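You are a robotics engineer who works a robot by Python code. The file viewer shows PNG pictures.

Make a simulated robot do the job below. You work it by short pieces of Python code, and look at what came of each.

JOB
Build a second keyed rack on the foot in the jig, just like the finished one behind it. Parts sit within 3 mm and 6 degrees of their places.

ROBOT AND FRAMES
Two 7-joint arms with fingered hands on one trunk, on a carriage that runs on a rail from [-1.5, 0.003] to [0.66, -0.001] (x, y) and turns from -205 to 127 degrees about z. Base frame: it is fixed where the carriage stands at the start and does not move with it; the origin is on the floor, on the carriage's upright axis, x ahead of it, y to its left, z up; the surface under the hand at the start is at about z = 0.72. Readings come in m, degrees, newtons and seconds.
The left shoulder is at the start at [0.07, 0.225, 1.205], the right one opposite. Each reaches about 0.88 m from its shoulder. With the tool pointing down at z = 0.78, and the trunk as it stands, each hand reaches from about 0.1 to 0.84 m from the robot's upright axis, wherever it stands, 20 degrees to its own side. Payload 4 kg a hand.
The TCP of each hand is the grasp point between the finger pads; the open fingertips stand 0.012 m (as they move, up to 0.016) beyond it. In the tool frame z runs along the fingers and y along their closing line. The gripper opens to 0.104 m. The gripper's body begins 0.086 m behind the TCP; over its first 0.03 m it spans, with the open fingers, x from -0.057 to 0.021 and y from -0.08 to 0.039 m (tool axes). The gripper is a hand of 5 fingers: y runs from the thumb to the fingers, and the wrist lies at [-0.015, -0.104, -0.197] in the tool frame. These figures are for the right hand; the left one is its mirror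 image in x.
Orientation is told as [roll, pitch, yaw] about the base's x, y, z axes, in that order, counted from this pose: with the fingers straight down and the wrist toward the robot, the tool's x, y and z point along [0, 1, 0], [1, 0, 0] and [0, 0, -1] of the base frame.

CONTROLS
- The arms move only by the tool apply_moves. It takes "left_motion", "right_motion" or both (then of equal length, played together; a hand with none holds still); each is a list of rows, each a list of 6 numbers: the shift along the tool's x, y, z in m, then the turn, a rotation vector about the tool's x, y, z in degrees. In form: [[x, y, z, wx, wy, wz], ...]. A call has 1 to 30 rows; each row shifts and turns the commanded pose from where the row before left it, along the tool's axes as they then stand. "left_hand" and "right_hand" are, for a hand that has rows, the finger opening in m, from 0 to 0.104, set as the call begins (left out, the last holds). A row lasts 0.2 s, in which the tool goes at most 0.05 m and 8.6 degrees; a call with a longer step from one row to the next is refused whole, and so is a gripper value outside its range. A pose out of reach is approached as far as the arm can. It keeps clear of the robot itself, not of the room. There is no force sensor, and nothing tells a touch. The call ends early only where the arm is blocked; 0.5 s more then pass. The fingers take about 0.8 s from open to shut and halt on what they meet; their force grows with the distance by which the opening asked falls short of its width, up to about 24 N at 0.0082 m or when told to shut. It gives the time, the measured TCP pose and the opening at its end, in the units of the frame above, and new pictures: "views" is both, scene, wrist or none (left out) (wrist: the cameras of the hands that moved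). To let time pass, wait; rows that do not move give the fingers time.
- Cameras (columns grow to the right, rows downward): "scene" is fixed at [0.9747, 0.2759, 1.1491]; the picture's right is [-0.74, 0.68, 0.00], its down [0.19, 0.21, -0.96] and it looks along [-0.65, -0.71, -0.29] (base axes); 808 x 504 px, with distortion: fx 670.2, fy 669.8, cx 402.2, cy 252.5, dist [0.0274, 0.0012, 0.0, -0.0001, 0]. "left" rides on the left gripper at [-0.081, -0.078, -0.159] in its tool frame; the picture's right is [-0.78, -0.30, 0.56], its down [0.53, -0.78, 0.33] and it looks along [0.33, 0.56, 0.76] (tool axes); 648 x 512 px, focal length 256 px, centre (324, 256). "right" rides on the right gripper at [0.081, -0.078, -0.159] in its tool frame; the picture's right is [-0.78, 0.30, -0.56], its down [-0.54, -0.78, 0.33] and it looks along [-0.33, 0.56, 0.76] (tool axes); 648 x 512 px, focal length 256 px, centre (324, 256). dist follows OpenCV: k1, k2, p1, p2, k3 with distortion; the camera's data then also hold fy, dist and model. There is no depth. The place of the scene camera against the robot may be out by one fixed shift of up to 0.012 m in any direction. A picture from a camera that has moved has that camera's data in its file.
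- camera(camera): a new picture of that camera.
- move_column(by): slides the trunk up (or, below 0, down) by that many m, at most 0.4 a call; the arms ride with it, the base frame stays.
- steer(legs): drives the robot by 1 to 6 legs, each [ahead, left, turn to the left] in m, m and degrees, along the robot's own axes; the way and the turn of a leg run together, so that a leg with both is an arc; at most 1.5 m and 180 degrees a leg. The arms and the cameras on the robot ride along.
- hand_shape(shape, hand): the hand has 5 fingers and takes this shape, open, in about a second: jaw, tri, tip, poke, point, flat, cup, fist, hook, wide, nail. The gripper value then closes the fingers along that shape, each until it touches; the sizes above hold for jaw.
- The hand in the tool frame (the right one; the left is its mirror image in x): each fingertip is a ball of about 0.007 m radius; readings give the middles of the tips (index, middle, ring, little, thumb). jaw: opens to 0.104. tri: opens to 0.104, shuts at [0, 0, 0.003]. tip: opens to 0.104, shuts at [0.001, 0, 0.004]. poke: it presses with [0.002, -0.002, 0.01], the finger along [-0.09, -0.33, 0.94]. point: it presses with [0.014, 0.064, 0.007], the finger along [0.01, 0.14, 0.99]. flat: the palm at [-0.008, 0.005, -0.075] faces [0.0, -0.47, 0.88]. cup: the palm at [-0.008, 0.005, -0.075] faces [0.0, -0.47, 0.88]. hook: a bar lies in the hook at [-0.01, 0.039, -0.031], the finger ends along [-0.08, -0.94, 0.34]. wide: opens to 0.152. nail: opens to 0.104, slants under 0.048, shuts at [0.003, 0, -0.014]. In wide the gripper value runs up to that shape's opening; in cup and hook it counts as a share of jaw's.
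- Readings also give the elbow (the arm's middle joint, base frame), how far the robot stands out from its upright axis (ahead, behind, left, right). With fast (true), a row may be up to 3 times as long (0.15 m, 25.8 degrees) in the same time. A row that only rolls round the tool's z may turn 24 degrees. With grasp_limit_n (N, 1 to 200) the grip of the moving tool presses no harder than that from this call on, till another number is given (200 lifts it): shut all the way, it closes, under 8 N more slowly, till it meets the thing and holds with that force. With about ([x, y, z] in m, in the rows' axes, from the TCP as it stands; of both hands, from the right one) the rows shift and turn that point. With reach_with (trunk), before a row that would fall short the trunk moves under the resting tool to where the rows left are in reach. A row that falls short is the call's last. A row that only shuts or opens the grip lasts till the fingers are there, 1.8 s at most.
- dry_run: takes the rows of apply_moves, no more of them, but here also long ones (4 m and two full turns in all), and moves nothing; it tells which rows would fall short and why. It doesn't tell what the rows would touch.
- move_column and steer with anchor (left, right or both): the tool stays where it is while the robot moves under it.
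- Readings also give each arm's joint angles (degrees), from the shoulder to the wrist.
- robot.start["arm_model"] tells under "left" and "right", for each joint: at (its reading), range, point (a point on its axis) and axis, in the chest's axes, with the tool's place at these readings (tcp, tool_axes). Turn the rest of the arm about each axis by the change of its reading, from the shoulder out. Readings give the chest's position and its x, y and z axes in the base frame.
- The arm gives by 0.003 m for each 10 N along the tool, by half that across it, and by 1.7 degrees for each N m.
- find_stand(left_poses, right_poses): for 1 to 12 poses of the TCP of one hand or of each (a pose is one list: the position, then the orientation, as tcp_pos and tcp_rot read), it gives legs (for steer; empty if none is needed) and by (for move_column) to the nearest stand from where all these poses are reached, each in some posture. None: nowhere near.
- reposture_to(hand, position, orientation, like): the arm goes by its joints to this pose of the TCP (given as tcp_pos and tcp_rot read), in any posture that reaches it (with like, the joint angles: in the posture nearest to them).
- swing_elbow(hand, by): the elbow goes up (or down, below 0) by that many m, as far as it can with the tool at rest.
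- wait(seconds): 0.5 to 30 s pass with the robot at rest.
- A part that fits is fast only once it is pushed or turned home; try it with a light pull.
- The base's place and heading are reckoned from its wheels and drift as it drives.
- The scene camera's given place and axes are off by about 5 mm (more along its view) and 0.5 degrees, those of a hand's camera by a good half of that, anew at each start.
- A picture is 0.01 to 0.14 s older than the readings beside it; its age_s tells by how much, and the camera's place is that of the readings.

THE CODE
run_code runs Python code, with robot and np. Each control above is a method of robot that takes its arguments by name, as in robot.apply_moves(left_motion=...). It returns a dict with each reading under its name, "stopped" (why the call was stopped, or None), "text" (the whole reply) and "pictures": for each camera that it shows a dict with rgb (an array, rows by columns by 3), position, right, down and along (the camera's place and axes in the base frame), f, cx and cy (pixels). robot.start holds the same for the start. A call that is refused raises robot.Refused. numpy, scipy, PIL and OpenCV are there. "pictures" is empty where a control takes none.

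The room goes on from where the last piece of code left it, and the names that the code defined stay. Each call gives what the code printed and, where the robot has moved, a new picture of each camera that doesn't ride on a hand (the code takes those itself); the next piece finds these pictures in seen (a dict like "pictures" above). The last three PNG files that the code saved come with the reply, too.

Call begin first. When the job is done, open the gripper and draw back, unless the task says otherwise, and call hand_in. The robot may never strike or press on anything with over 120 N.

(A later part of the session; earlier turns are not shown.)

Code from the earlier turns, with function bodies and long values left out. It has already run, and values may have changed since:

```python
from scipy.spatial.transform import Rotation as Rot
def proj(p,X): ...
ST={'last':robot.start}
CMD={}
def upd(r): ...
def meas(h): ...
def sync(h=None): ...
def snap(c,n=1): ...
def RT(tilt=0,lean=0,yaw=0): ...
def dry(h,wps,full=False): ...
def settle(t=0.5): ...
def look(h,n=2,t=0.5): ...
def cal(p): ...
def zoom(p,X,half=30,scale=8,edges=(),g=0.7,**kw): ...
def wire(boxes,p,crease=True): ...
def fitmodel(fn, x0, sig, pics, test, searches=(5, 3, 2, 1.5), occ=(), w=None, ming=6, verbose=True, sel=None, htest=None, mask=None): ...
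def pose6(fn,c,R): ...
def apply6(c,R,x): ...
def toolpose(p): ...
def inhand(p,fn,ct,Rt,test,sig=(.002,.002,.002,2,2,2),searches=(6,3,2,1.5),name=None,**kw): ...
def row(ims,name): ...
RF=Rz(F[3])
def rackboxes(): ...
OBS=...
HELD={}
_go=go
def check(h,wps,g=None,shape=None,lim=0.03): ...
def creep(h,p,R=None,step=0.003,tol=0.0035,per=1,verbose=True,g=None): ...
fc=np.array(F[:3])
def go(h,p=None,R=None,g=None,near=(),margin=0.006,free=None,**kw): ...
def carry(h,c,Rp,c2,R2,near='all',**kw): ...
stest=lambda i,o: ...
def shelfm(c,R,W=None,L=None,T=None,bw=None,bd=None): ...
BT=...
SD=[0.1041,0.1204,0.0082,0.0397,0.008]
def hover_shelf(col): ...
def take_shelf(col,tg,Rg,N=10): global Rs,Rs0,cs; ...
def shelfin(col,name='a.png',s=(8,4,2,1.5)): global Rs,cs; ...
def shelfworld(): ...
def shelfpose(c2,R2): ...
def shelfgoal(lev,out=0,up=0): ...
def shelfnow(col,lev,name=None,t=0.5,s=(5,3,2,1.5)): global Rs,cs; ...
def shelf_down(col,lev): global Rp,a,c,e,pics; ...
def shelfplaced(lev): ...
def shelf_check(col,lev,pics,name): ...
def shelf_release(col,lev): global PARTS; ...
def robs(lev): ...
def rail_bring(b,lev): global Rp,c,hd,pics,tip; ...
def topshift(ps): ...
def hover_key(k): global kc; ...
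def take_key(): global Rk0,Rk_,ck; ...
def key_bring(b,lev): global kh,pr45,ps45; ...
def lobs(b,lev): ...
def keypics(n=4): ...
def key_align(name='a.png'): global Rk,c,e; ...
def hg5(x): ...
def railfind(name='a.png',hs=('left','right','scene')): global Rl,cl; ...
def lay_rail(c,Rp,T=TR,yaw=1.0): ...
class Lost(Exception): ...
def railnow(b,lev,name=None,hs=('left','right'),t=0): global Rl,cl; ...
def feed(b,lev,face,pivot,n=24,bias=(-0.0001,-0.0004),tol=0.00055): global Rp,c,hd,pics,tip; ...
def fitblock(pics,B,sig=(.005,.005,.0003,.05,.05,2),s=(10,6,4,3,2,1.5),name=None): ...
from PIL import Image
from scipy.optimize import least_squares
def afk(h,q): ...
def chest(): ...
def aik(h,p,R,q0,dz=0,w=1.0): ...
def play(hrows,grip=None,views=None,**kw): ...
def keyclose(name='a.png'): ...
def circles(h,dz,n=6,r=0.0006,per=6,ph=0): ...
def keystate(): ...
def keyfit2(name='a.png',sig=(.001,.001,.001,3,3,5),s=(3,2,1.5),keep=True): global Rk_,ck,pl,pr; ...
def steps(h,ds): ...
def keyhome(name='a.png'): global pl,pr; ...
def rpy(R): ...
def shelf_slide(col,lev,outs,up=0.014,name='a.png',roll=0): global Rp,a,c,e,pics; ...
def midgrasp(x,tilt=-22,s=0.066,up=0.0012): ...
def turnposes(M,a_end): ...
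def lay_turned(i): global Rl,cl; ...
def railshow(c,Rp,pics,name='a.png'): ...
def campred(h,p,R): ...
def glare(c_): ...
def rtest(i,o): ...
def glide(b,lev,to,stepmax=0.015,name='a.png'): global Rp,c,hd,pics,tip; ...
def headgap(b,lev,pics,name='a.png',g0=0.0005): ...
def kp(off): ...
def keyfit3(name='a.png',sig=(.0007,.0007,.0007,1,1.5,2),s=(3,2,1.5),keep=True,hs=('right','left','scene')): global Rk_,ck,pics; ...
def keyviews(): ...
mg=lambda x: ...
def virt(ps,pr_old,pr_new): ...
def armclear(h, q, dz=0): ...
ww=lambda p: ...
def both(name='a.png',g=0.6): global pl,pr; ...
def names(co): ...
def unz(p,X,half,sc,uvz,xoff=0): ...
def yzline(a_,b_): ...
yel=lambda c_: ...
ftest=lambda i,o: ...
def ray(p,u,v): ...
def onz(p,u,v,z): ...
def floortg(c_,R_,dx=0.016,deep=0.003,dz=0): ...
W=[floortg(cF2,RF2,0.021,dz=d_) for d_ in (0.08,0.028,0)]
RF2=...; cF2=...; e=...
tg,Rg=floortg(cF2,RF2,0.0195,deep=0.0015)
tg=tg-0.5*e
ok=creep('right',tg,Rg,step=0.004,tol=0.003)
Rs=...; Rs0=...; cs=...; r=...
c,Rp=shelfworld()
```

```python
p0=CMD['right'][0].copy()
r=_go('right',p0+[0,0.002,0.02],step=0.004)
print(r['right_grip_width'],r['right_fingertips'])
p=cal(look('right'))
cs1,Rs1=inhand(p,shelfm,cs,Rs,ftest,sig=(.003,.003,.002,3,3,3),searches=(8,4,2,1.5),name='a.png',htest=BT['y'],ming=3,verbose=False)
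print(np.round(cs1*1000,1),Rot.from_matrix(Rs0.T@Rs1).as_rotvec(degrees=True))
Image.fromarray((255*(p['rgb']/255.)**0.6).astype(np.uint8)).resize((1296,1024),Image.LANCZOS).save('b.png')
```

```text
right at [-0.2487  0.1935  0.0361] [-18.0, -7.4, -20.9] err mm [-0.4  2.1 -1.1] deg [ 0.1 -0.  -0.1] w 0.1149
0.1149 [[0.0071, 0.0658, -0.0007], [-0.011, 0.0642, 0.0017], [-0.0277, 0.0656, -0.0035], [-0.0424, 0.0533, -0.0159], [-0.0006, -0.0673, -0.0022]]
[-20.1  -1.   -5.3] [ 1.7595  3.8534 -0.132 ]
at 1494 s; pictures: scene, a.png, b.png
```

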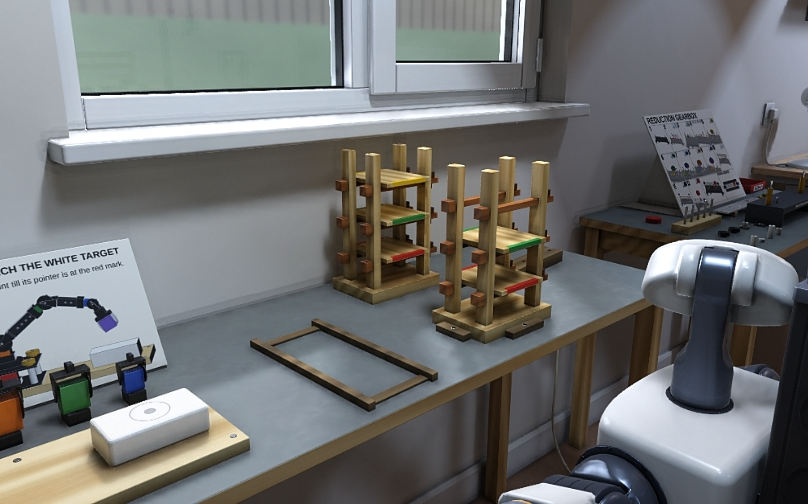

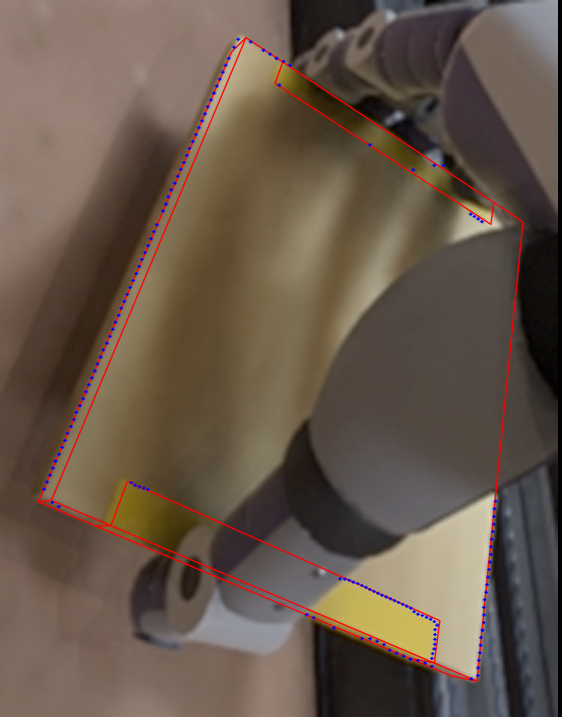

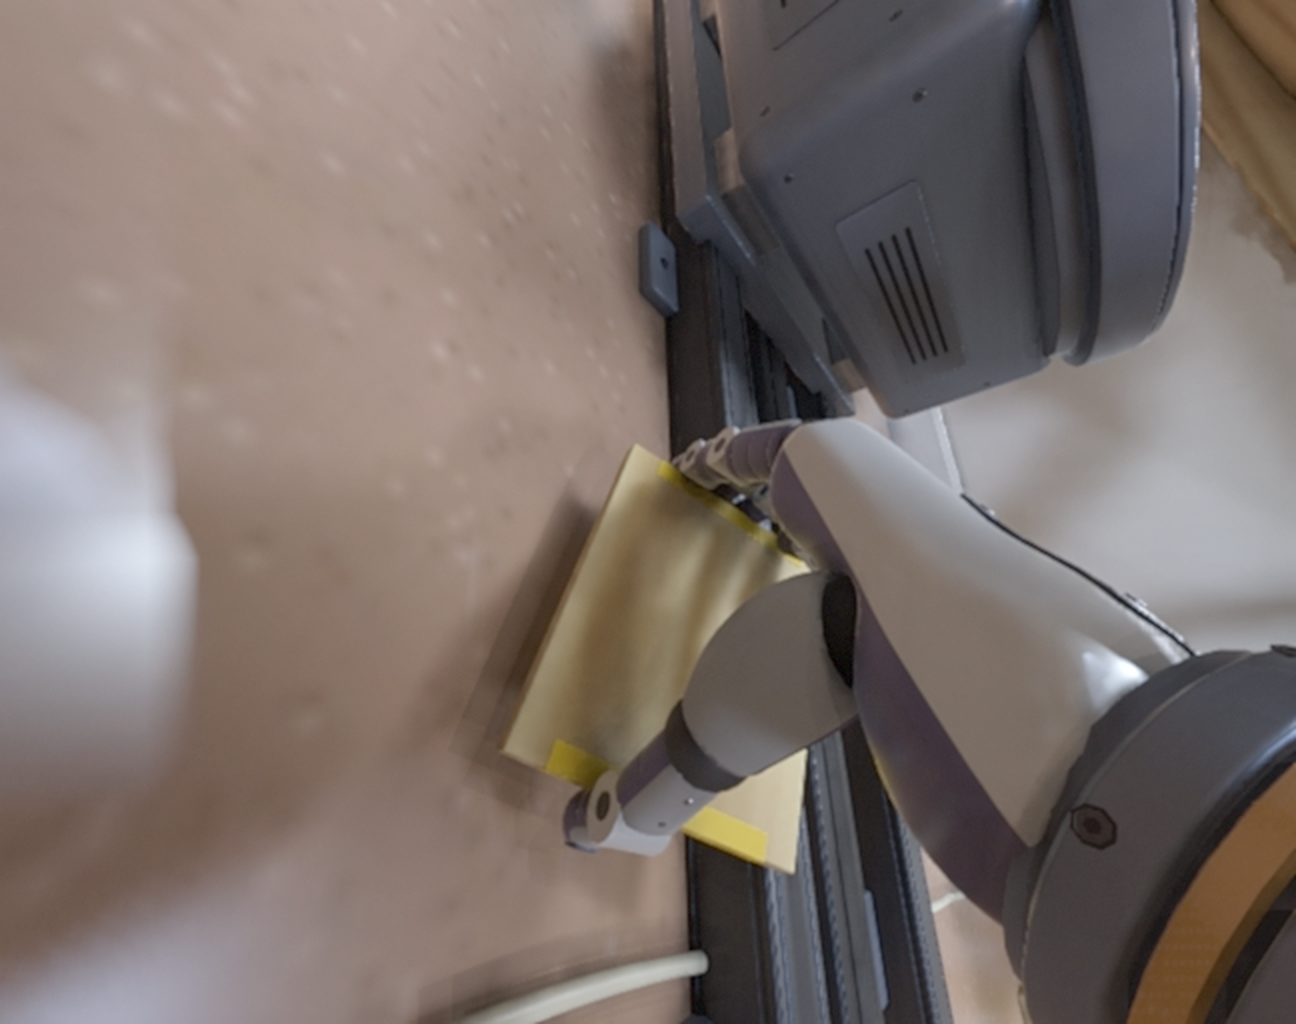

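```python
cs,Rs=cs1,Rs1
def heldshelf(): return np.array([list(cs+Rs@np.array([a,b_,-0.004]))+[0.008] for a in (-0.044,0,0.044) for b_ in np.linspace(-0.052,0.052,7)])
HELD['right']=heldshelf()
p0,Ra=CMD['right']
wps=[(p0+[0,0.0,0.04],Ra),((-0.2575,0.18,0.12),RT(0,0,71))]
check('right',wps); dry('right',wps)
```

```text
[-0.248  0.191  0.077] {'floor': (np.float64(14.8), 0.0, 66), 'track': (np.float64(9.0), 0.0, 49)}
[-0.258  0.18   0.12 ] {}
every row is in reach
at 1494 s; pictures: scene
```

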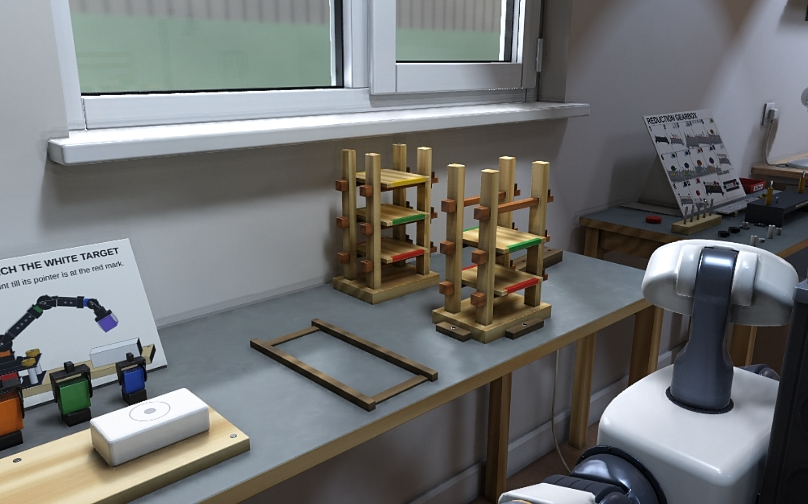

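```python
for q,Q in wps:
    r=go('right',q,Q,step=0.008,astep=2.5,near='all')
    if r['stopped']: break
p=cal(look('right'))
cs1,Rs1=inhand(p,shelfm,cs,Rs,ftest,sig=(.003,.003,.002,3,3,3),searches=(8,4,2,1.5),name='a.png',htest=BT['y'],ming=3,verbose=False)
print(np.round(cs1*1000,1),Rot.from_matrix(Rs0.T@Rs1).as_rotvec(degrees=True)); print(ST['last']['text'])
both('b.png')
```

```text
right at [-0.2486  0.1918  0.0758] [-18.0, -7.4, -20.9] err mm [-0.3  0.4 -1.4] deg [ 0.1 -0.  -0.1] w 0.1179
right at [-0.2559  0.1804  0.1198] [-0.2, 0.0, -19.0] err mm [ 1.6  0.4 -0.2] deg [-0.2  0.1 -0. ] w 0.1164
[-20.1  -1.4  -5.6] [ 2.3082  3.2448 -0.1455]
time_s: 1497.6
left_tcp_pos: [0.7003, -0.0788, 0.2187]
left_tcp_rot: [24.8, -0.1, -90.2]
left_grip_width: 0.0109
left_shape: tip
left_fingertips: [[-0.0008, 0.0121, 0.0044], [0.009, -0.003, -0.0469], [0.0249, -0.007, -0.0552], [0.0361, -0.0088, -0.0613], [0.0009, -0.0134, 0.0026]]
left_joint angles: [-18.3, 104.0, -95.1, 123.7, -62.0, -72.8, 135.7]
left_elbow: [0.7222, -0.0949, 0.6867]
right_tcp_pos: [-0.256, 0.1801, 0.1198]
right_tcp_rot: [-0.3, -0.1, -19.0]
right_grip_width: 0.1164
right_shape: wide
right_fingertips: [[0.0058, 0.0665, -0.0002], [-0.011, 0.0642, 0.0017], [-0.028, 0.0646, -0.0036], [-0.0434, 0.0557, -0.0177], [-0.0002, -0.0669, -0.0028]]
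right_joint angles: [-14.6, 76.6, -121.9, 87.1, -118.0, -61.0, 122.9]
right_elbow: [-0.3924, -0.0276, 0.5379]
trunk travel left (down, up): [-0.122, 0.818]
robot x, y, heading: [0.166, -0.0007, -90.4]
stands out: [0.228, 0.248, 0.72, 1.882]
chest position: [0.1613, 0.0003, 0.6264]
chest axes: [[-0.0113, -0.9999, 0.0], [0.9999, -0.0113, 0.0001], [-0.0001, 0.0, 1.0]]
at 1498 s; pictures: scene, a.png, b.png
```

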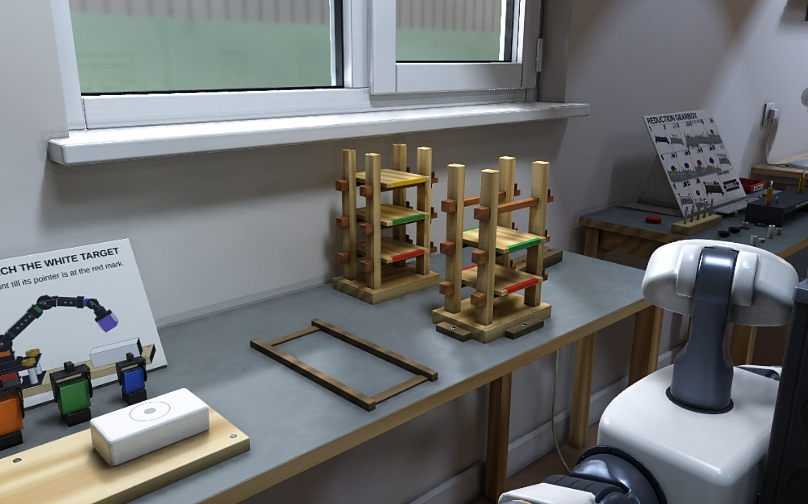

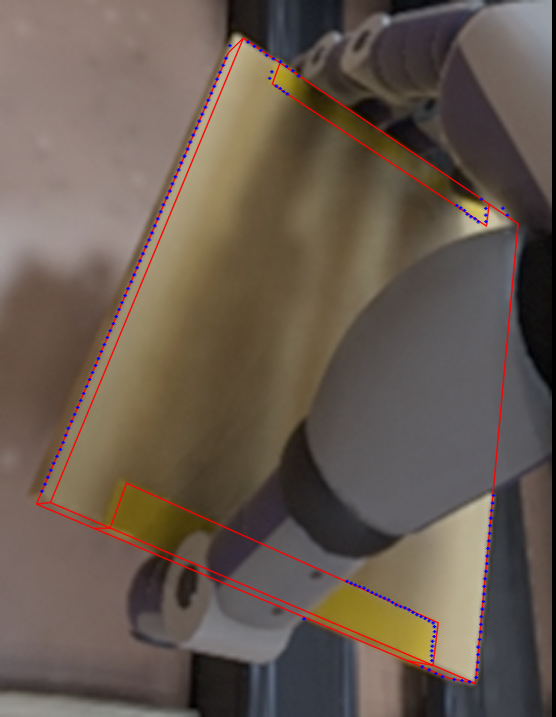

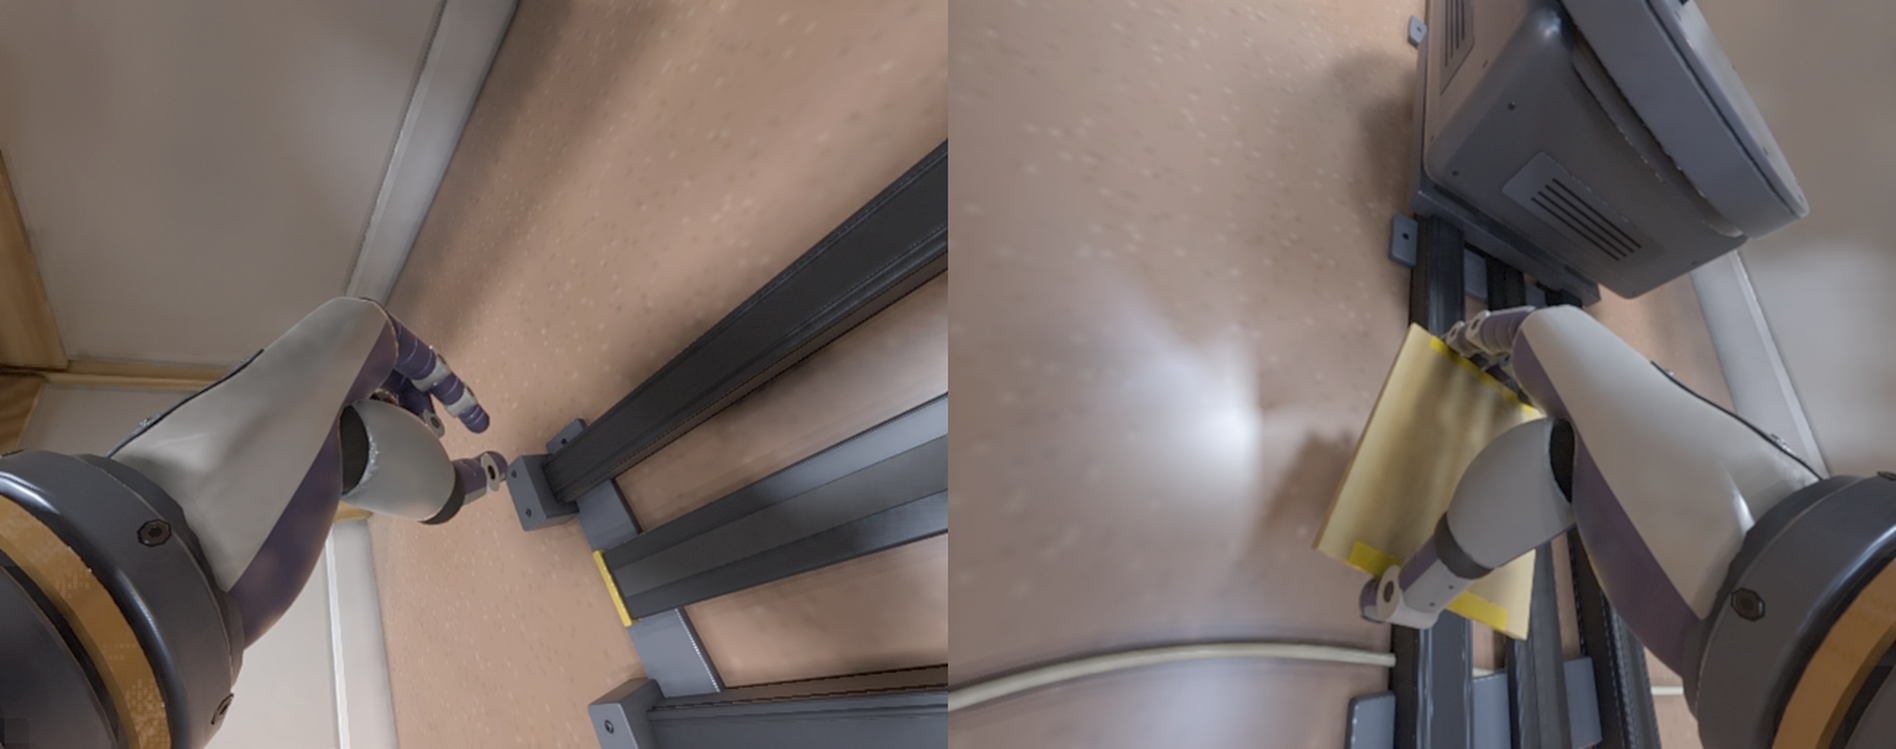

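```python
def fitheld(name='a.png',upd_=True):
    global cs,Rs
    p=cal(look('right'))
    c1,R1=inhand(p,shelfm,cs,Rs,ftest,sig=(.003,.003,.002,3,3,3),searches=(6,4,2,1.5),name=name,htest=BT['y'],ming=3,verbose=False)
    print('in hand',np.round(c1*1000,1),np.round(Rot.from_matrix(Rs0.T@R1).as_rotvec(degrees=True),2),ST['last']['right_grip_width'],ST['last']['right_fingertips'])
    if upd_: cs,Rs=c1,R1
t0=ST['last']['time_s']
r=upd(robot.move_column(by=0.1)); sync(); print(r['stopped'],r['time_s']-t0,r['chest position'],r['right_tcp_pos'],r['left_tcp_pos'])
fitheld()
```

```text
None 1.800000000000182 [0.1617, 0.0006, 0.7256] [-0.258, 0.181, 0.2186] [0.7013, -0.0793, 0.3184]
in hand [-20.3  -1.5  -4.7] [ 2.32  0.36 -0.38] 0.1159 [[0.0058, 0.0655, -0.0014], [-0.0105, 0.0645, 0.0026], [-0.0275, 0.0643, -0.003], [-0.0434, 0.0557, -0.0177], [-0.0002, -0.0669, -0.0028]]
at 1500 s; pictures: scene, a.png
```

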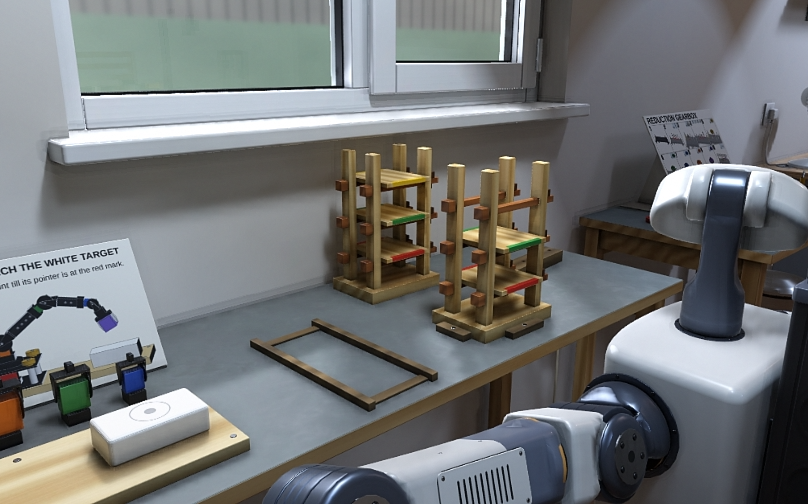

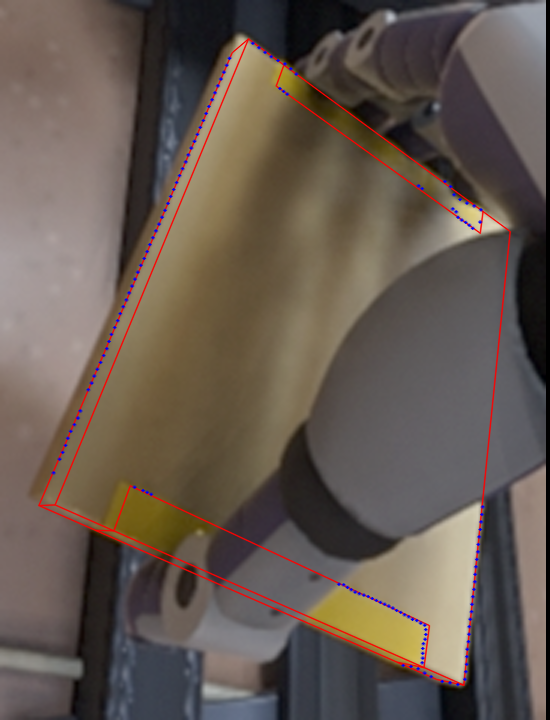

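```python
pa=cal(snap('right',3))
im=(255*(pa['rgb']/255.)**0.7).astype(np.uint8)[200:460,230:430]
Image.fromarray(im).resize((1000,1300),Image.LANCZOS).save('a.png')
```

```text
at 1500 s; pictures: a.png
```

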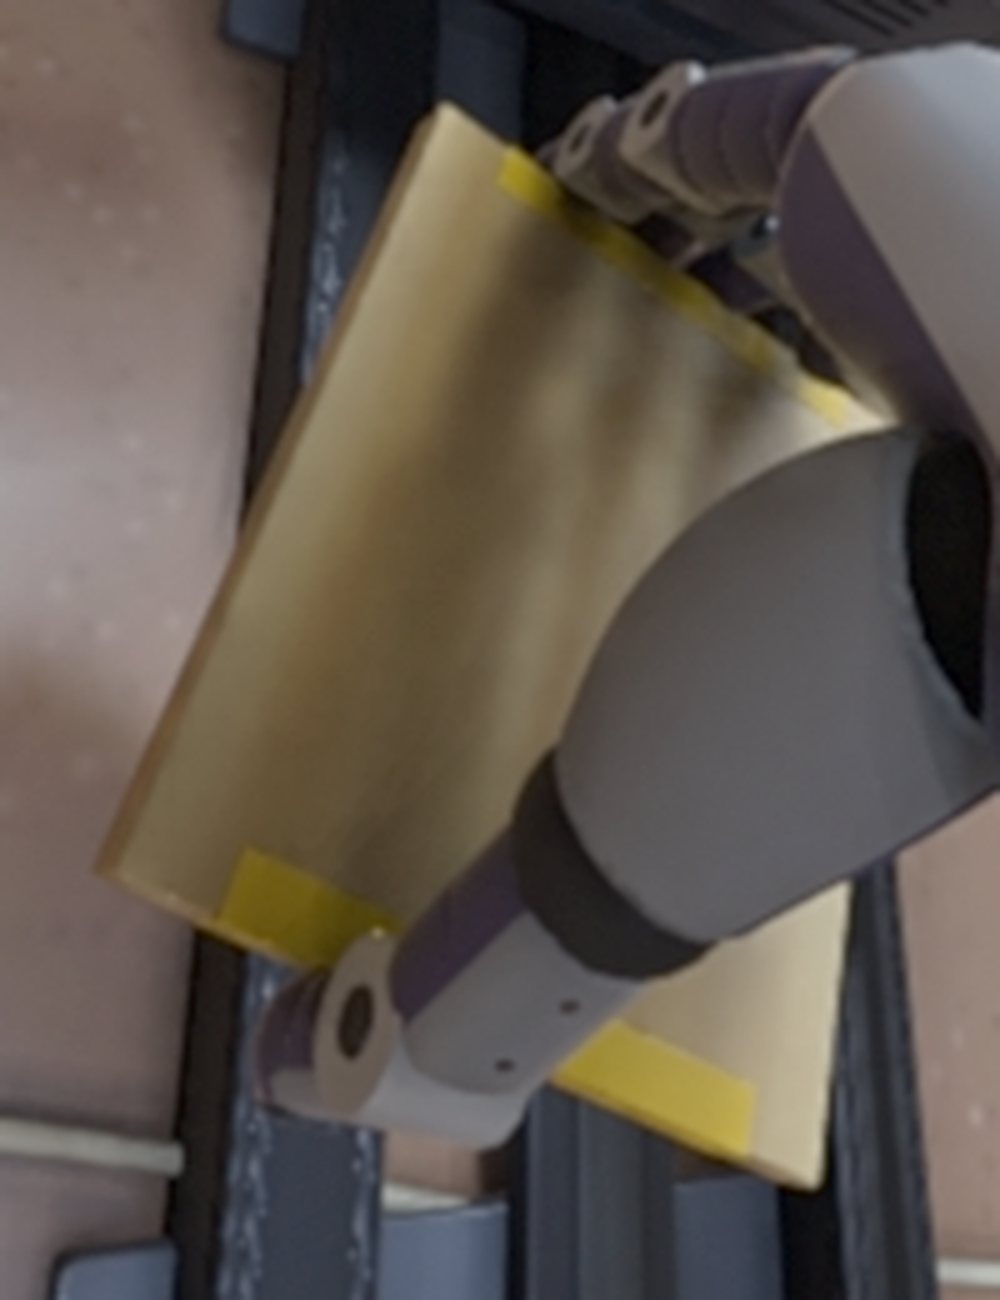

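```python
W_,L_,T_,bw_,bd_=SD; print(SD)
def shelfpnp(p,items,c0,R0_):
    t,R=toolpose(p); cw,Rw=t+R@c0,R@R0_
    def res(x):
        c,Rp=apply6(cw,Rw,x*[.001,.001,.001,1,1,1]); return np.concatenate([proj(p,(c+Rp@np.array(q))[None])[0]-uv for q,uv in items])
    o=least_squares(res,np.zeros(6)); c,Rp=apply6(cw,Rw,o.x*[.001,.001,.001,1,1,1]); print('res',np.round(o.fun,1))
    return R.T@(c-t),R.T@Rp
t_,R_=toolpose(pa); cw,Rw=t_+R_@cs,R_@Rs
cand=[(a*W_/2,b_*L_/2,T_/2) for a in (1,-1) for b_ in (1,-1)]+[(a*bw_,b_*(L_/2-bd_),T_/2) for a in (1,-1) for b_ in (1,-1)]
uvs=[np.array(u)/5+[230,200]-0.5 for u in [(447,101),(113,880),(821,1183),(250,848),(757,1088),(499,184),(843,424)]]
items=[]
for uv in uvs:
    P_=proj(pa,np.array([cw+Rw@np.array(q) for q in cand])); i=np.linalg.norm(P_-uv,axis=1).argmin(); items.append((cand[i],uv)); print(np.round(cand[i],3),np.round(P_[i]-uv,1))
c1,R1=shelfpnp(pa,items,cs,Rs); print(np.round(c1*1000,1),Rot.from_matrix(Rs0.T@R1).as_rotvec(degrees=True)); print(Rs0)
```

```text
[0.1041, 0.1204, 0.0082, 0.0397, 0.008]
[ 0.052 -0.06   0.004] [2.9 2.3]
[0.052 0.06  0.004] [5.3 1.8]
[-0.052  0.06   0.004] [-0.1  1.3]
[0.04  0.052 0.004] [2.9 1.8]
[-0.04   0.052  0.004] [1.3 0.4]
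[ 0.04  -0.052  0.004] [1.8 1.4]
[-0.04  -0.052  0.004] [1.  2.4]
res [ 0.2  0.3  0.9  0.  -0.5  0.6 -0.8  0.1  0.4 -0.6 -0.7 -0.7  0.3  0.3]
[-17.6  -1.5  -5.9] [ 2.4319  1.3632 -0.312 ]
[[ 1.     -0.0013  0.0015]
 [-0.0013 -1.     -0.0023]
 [ 0.0015  0.0023 -1.    ]]
at 1500 s; pictures: none, as the robot has not moved
```

```python
cs,Rs=c1,R1
def fitheld(name='a.png',upd_=True,s=(3,2,1.5)):
    global cs,Rs
    p=cal(look('right',t=0))
    c1,R1=inhand(p,shelfm,cs,Rs,stest,sig=(.003,.003,.002,3,3,3),searches=s,name=name,htest=BT['y'],ming=3,verbose=False)
    print('in hand',np.round(c1*1000,1),np.round(Rot.from_matrix(Rs0.T@R1).as_rotvec(degrees=True),2),ST['last']['right_grip_width'],ST['last']['right_fingertips'])
    if upd_: cs,Rs=c1,R1
    return p
fitheld('b.png')
r=upd(robot.move_column(by=0.34)); sync(); print(r['stopped'],r['time_s'],r['chest position'],r['right_tcp_pos'],r['left_tcp_pos'],r['right_elbow'])
fitheld('a.png')
```

```text
in hand [-17.7  -1.7  -5.9] [ 2.8   1.5  -0.66] 0.1159 [[0.0058, 0.0655, -0.0014], [-0.0105, 0.0645, 0.0026], [-0.0275, 0.0643, -0.003], [-0.0434, 0.0557, -0.0177], [-0.0002, -0.0669, -0.0028]]
None 1505.2 [0.1618, 0.0005, 1.0656] [-0.2575, 0.1803, 0.5602] [0.7003, -0.0783, 0.6588] [-0.3922, -0.0306, 0.9739]
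in hand [-16.4  -2.8  -6.6] [ 3.97  0.15 -1.55] 0.114 [[0.006, 0.0654, 0.0006], [-0.0105, 0.0645, 0.0026], [-0.0279, 0.0627, -0.0026], [-0.0434, 0.0557, -0.0177], [0.0002, -0.0665, -0.0034]]
at 1505 s; pictures: scene, b.png, a.png
```

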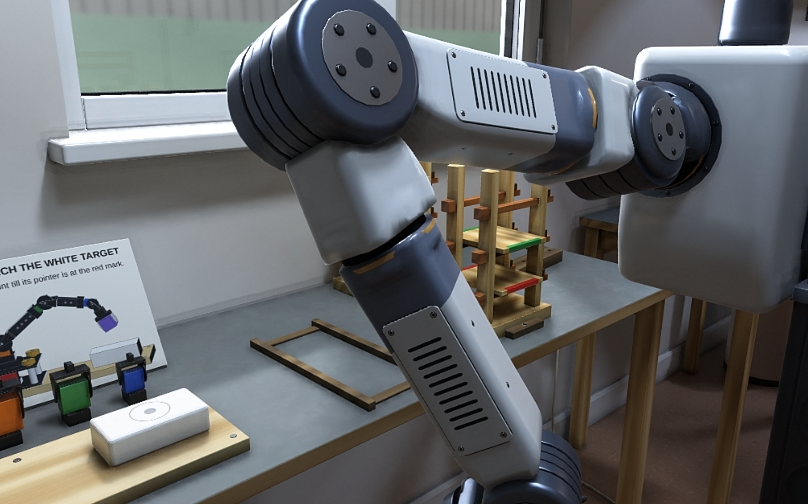

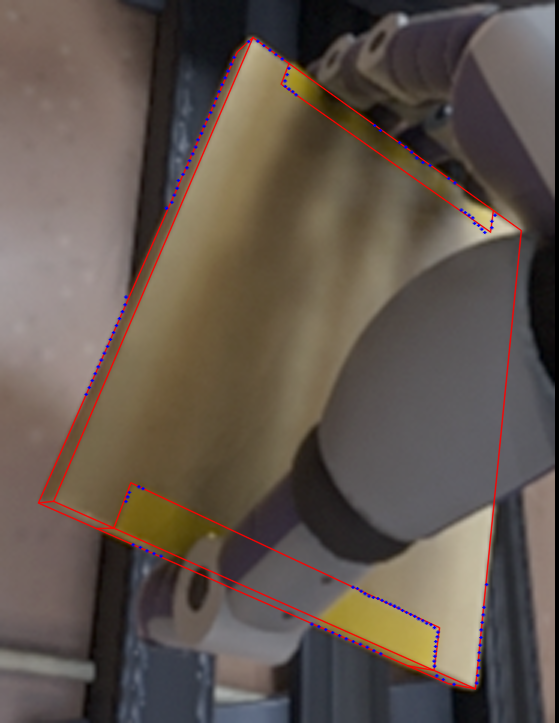

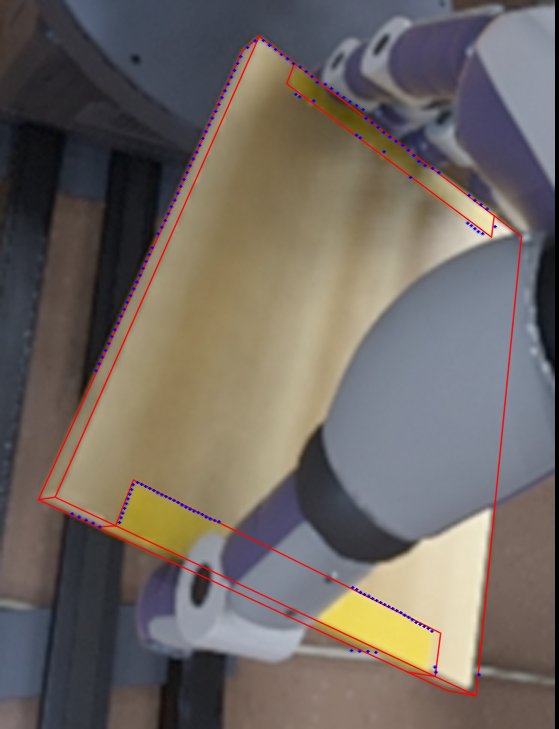

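```python
r=upd(robot.move_column(by=0.335)); sync(); print(r['stopped'],r['time_s'],r['chest position'],r['right_tcp_pos'],r['left_tcp_pos'],r['right_elbow'])
fitheld('a.png'); HELD['right']=heldshelf()
wps=[((-0.26,0.10,0.87),RT(0,0,55)),((-0.25,-0.02,0.87),RT(0,0,35)),((-0.18,-0.15,0.88),RT(0,0,10)),((-0.11,-0.38,0.84),RT(0,0,0))]
check('right',wps); dry('right',wps)
print({k:len(v) for k,v in OBS.items()})
```

```text
None 1510.0 [0.1614, 0.0012, 1.3986] [-0.2573, 0.1809, 0.895] [0.701, -0.078, 0.9932] [-0.3913, -0.0339, 1.3092]
in hand [-16.2  -2.3  -6.6] [ 3.68 -1.89 -1.29] 0.1145 [[0.0061, 0.066, -0.0006], [-0.0105, 0.0645, 0.0026], [-0.0283, 0.0644, -0.0015], [-0.0434, 0.0557, -0.0177], [0.0016, -0.0676, -0.002]]
[-0.26  0.1   0.87] {}
[-0.25 -0.02  0.87] {}
[-0.18 -0.15  0.88] {}
[-0.11 -0.38  0.84] {}
every row is in reach
{'table': 1, 'wall': 1, 'sill': 1, 'model': 3, 'poster': 3, 'board': 1, 'rack': 7, 'block': 2, 'rails': 0, 'tray': 1, 'shelves': 0, 'posts': 0, 'rail': 26, 'floor': 1, 'track': 2}
at 1510 s; pictures: scene, a.png
```

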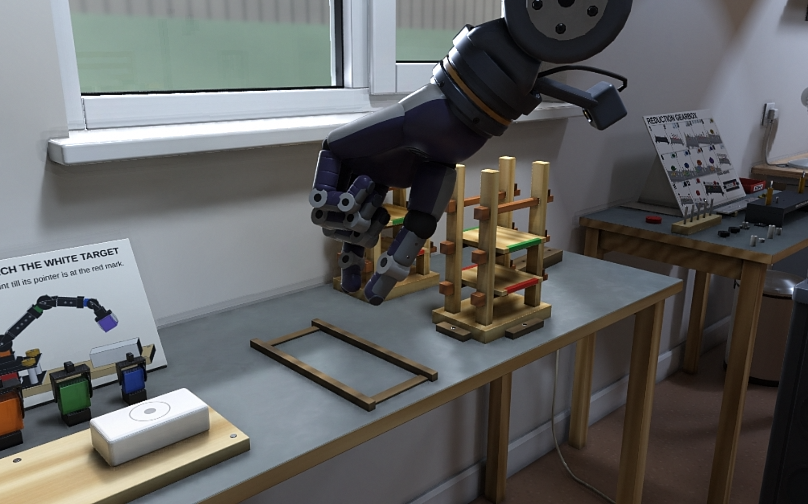

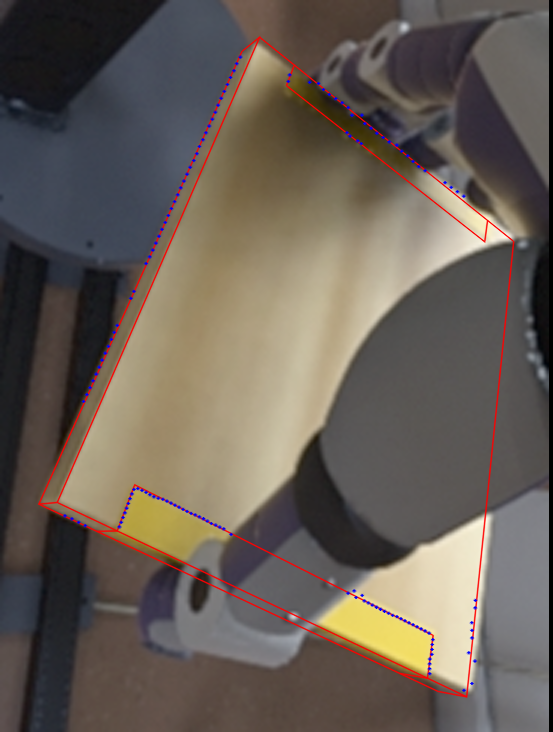

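```python
for q,Q in wps:
    r=go('right',q,Q,step=0.025,astep=4)
    if r['stopped']: break
settle(0.5); fitheld('a.png'); print(ST['last']['right_joint angles'])
```

```text
right at [-0.2607  0.0984  0.8696] [0.1, 0.3, -34.9] err mm [-0.7 -1.6 -0.4] deg [0.3 0.2 0.1] w 0.1144
right at [-0.2489 -0.0202  0.868 ] [0.1, 0.2, -54.9] err mm [ 1.1 -0.2 -2. ] deg [0.2 0.  0.1] w 0.1157
right at [-0.1802 -0.1498  0.8803] [0.2, -0.1, -79.7] err mm [-0.2  0.2  0.3] deg [-0.1 -0.2  0.3] w 0.1157
right at [-0.1121 -0.3775  0.8403] [0.1, 0.0, -90.3] err mm [-2.1  2.5  0.3] deg [-0.  -0.1 -0.3] w 0.1145
in hand [-17.8  -1.2  -4.6] [ 2.74  0.75 -0.74] 0.1145 [[0.0067, 0.0664, -0.0012], [-0.0105, 0.0645, 0.0026], [-0.0264, 0.0639, -0.002], [-0.0434, 0.0557, -0.0177], [-0.0006, -0.0675, -0.0019]]
[31.4, 59.6, -92.3, 107.4, -10.2, -48.1, 97.7]
at 1518 s; pictures: scene, a.png
```

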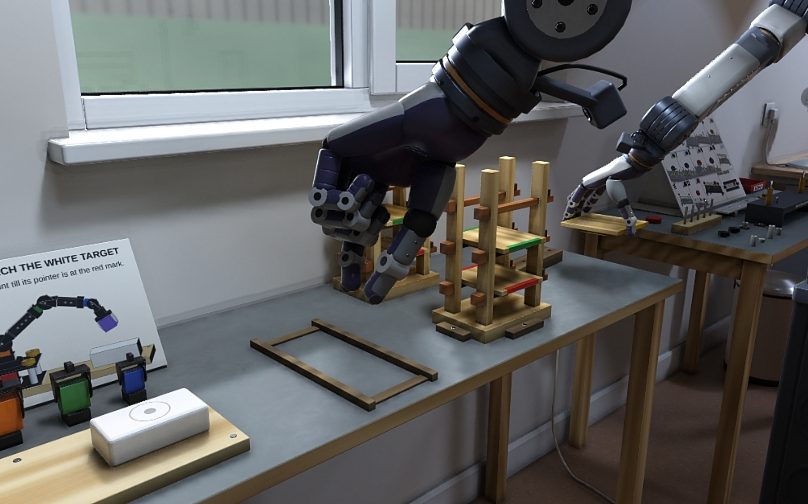

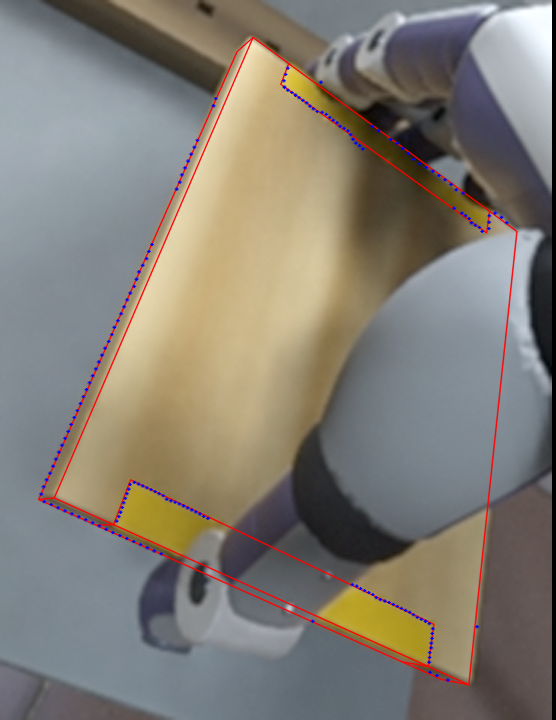

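```python
HELD['right']=heldshelf()
for b_ in rackboxes()[:7]: print(np.round(RF.T@(b_[0]-np.array([fc[0],fc[1],0]))*1000,1),np.round(b_[2]*1000,1))
print(shelfgoal(2), Rot.from_matrix(RF).as_rotvec(degrees=True))
wl=[((0.56,-0.18,0.98),RT(0)),((0.42,-0.385,0.965),RT(-38))]
check('left',wl); dry('left',wl)
up0=0.985+0.004-shelfgoal(2)[2]; print(up0)
ph,Rh=shelfpose(shelfgoal(2,0,up0+0.035),RF)
wr=[(np.array([-0.11,-0.38,ph[2]]),RT(0)),(ph,Rh),shelfpose(shelfgoal(2,0,up0),RF),shelfpose(shelfgoal(2,0,0.0),RF)]
check('right',wr); dry('right',wr)
```

```text
[ 61.9 -33.9 854.5] [129.8  10.9   7.9]
[-61.9 -33.9 854.5] [129.8  10.9   7.9]
[ 61.9  33.9 854.5] [129.8  10.9   7.9]
[-61.9  33.9 854.5] [129.8  10.9   7.9]
[ 0.1595 -0.3994  0.9316] [ 0.     0.    -0.187]
[ 0.56 -0.18  0.98] {}
[ 0.42  -0.385  0.965] {}
every row is in reach
0.05743166424426005
[-0.11 -0.38  1.02] {}
[ 0.177 -0.401  1.02 ] {'rack': (np.float64(26.7), 0.6, 60)}
[ 0.177 -0.401  0.985] {'rack': (np.float64(2.0), 1.0, 61)}
[ 0.177 -0.401  0.927] {'rack': (np.float64(2.0), 0.11, 51), 'rail': (np.float64(-7.9), 1.0, 61)}
every row is in reach
at 1518 s; pictures: scene
```

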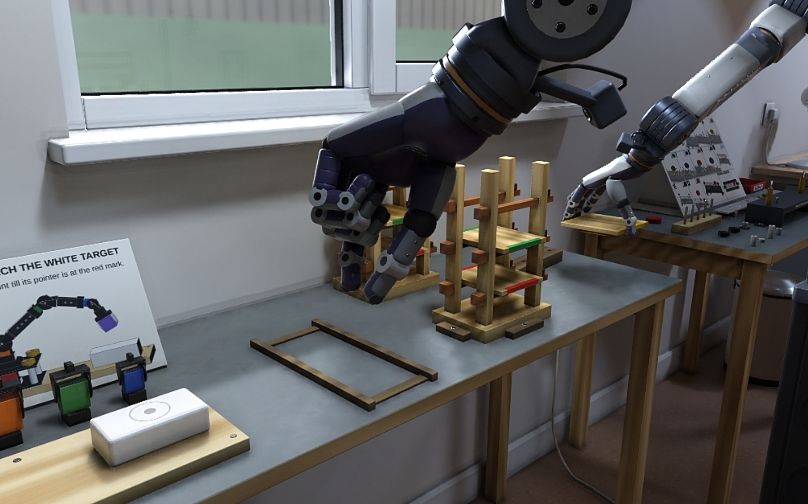

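```python
for q,Q in wl:
    r=go('left',q,Q,step=0.04,astep=7)
    if r['stopped']: break
fitheld(None); HELD['right']=heldshelf()
ph,Rh=shelfpose(shelfgoal(2,0,up0+0.035),RF)
if not r['stopped']:
    r=go('right',np.array([-0.11,-0.39,ph[2]+0.005]),RT(0),step=0.025)
    r=go('right',ph,Rh,step=0.02,astep=2)
    settle(0.5); fitheld(None)
    c,Rp,e,a,pics=shelfnow('y',2,'a.png',t=0); print(topshift(pics[2]))
```

```text
left at [ 0.5631 -0.1813  0.9807] [0.3, 0.0, -90.1] err mm [ 3.1 -1.3  0.7] deg [-0.  -0.3 -0.1] w 0.0109
left at [ 0.4201 -0.388   0.9647] [-38.1, 0.0, -90.0] err mm [ 0.1 -3.  -0.3] deg [-0.   0.1 -0. ] w 0.0109
in hand [-17.6  -1.4  -4.9] [ 2.89  0.8  -0.81] 0.1148 [[0.0071, 0.0657, -0.0012], [-0.0105, 0.0645, 0.0026], [-0.0265, 0.0646, -0.0017], [-0.0434, 0.0557, -0.0177], [0.0001, -0.0668, -0.0016]]
right at [-0.1111 -0.389   1.0246] [0.1, 0.0, -90.3] err mm [-1.1  1.   0.2] deg [-0.  -0.1 -0.3] w 0.116
right at [ 0.1785 -0.4017  1.0184] [0.7, -2.5, -89.3] err mm [ 1.3 -0.8 -1. ] deg [0.3 0.2 0.2] w 0.1149
in hand [-18.1  -1.4  -4.8] [ 2.97  1.44 -0.85] 0.1164 [[0.0056, 0.0652, -0.001], [-0.0105, 0.0645, 0.0026], [-0.0269, 0.0635, -0.0023], [-0.0434, 0.0557, -0.0177], [-0.0001, -0.0672, -0.0035]]
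[149, 99, 40] shelf-goal [-0.1 -0.4 90.3] rot [-0.4   0.73 -0.01] dc [0.4, 0.7, 0.1]
(-0.23, 82)
at 1528 s; pictures: scene, a.png
```

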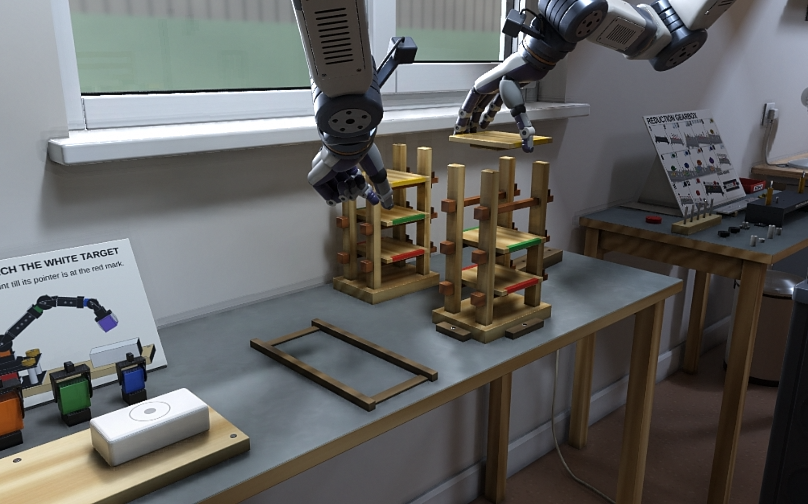

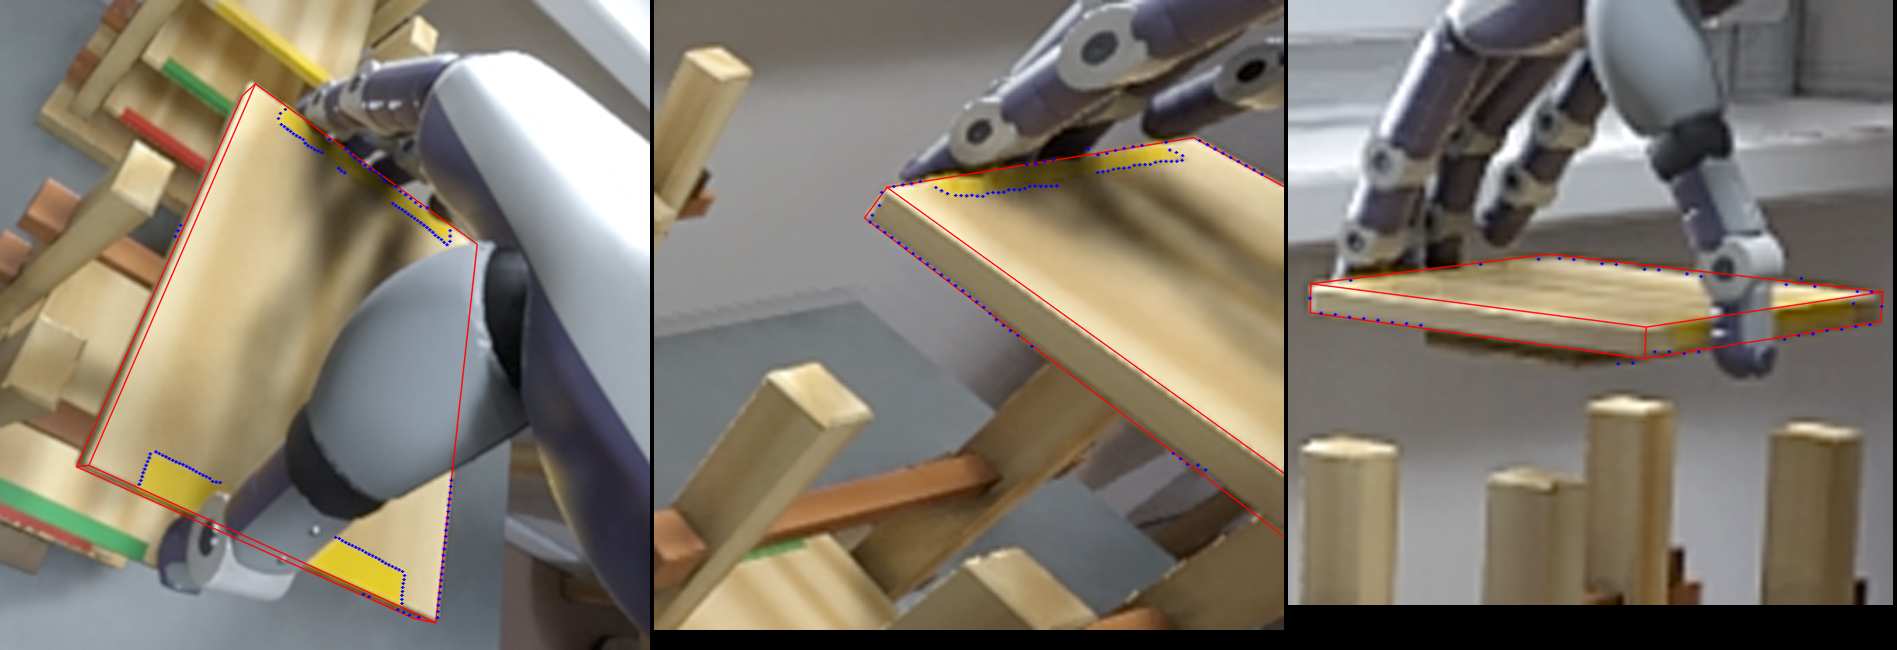

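```python
carry('right',c,Rp,shelfgoal(2,0,0.0605),RF,step=0.008,quiet=True)
c,Rp,e,a,pics=shelfnow('y',2,'a.png',t=0.5); print(topshift(pics[2]),np.round(cs*1000,1))
def showposts(pics,name='b.png'):
    ims=[]
    for p,h_,k_ in zip(pics,(130,90,55),(2.5,3.5,5.5)):
        ims.append(zoom(p,c,h_,k_,wire(shelfm(c,Rp)[0]+rackboxes()[:4],p),g=0.7))
    row(ims,name)
showposts(pics)
```

```text
[131, 109, 35] shelf-goal [ 0.4  0.4 60. ] rot [ 0.36 -0.08  0.02] dc [0.8, 0.8, 0.1]
(-0.21, 72) [-18.6  -1.5  -4.9]
at 1530 s; pictures: scene, a.png, b.png
```

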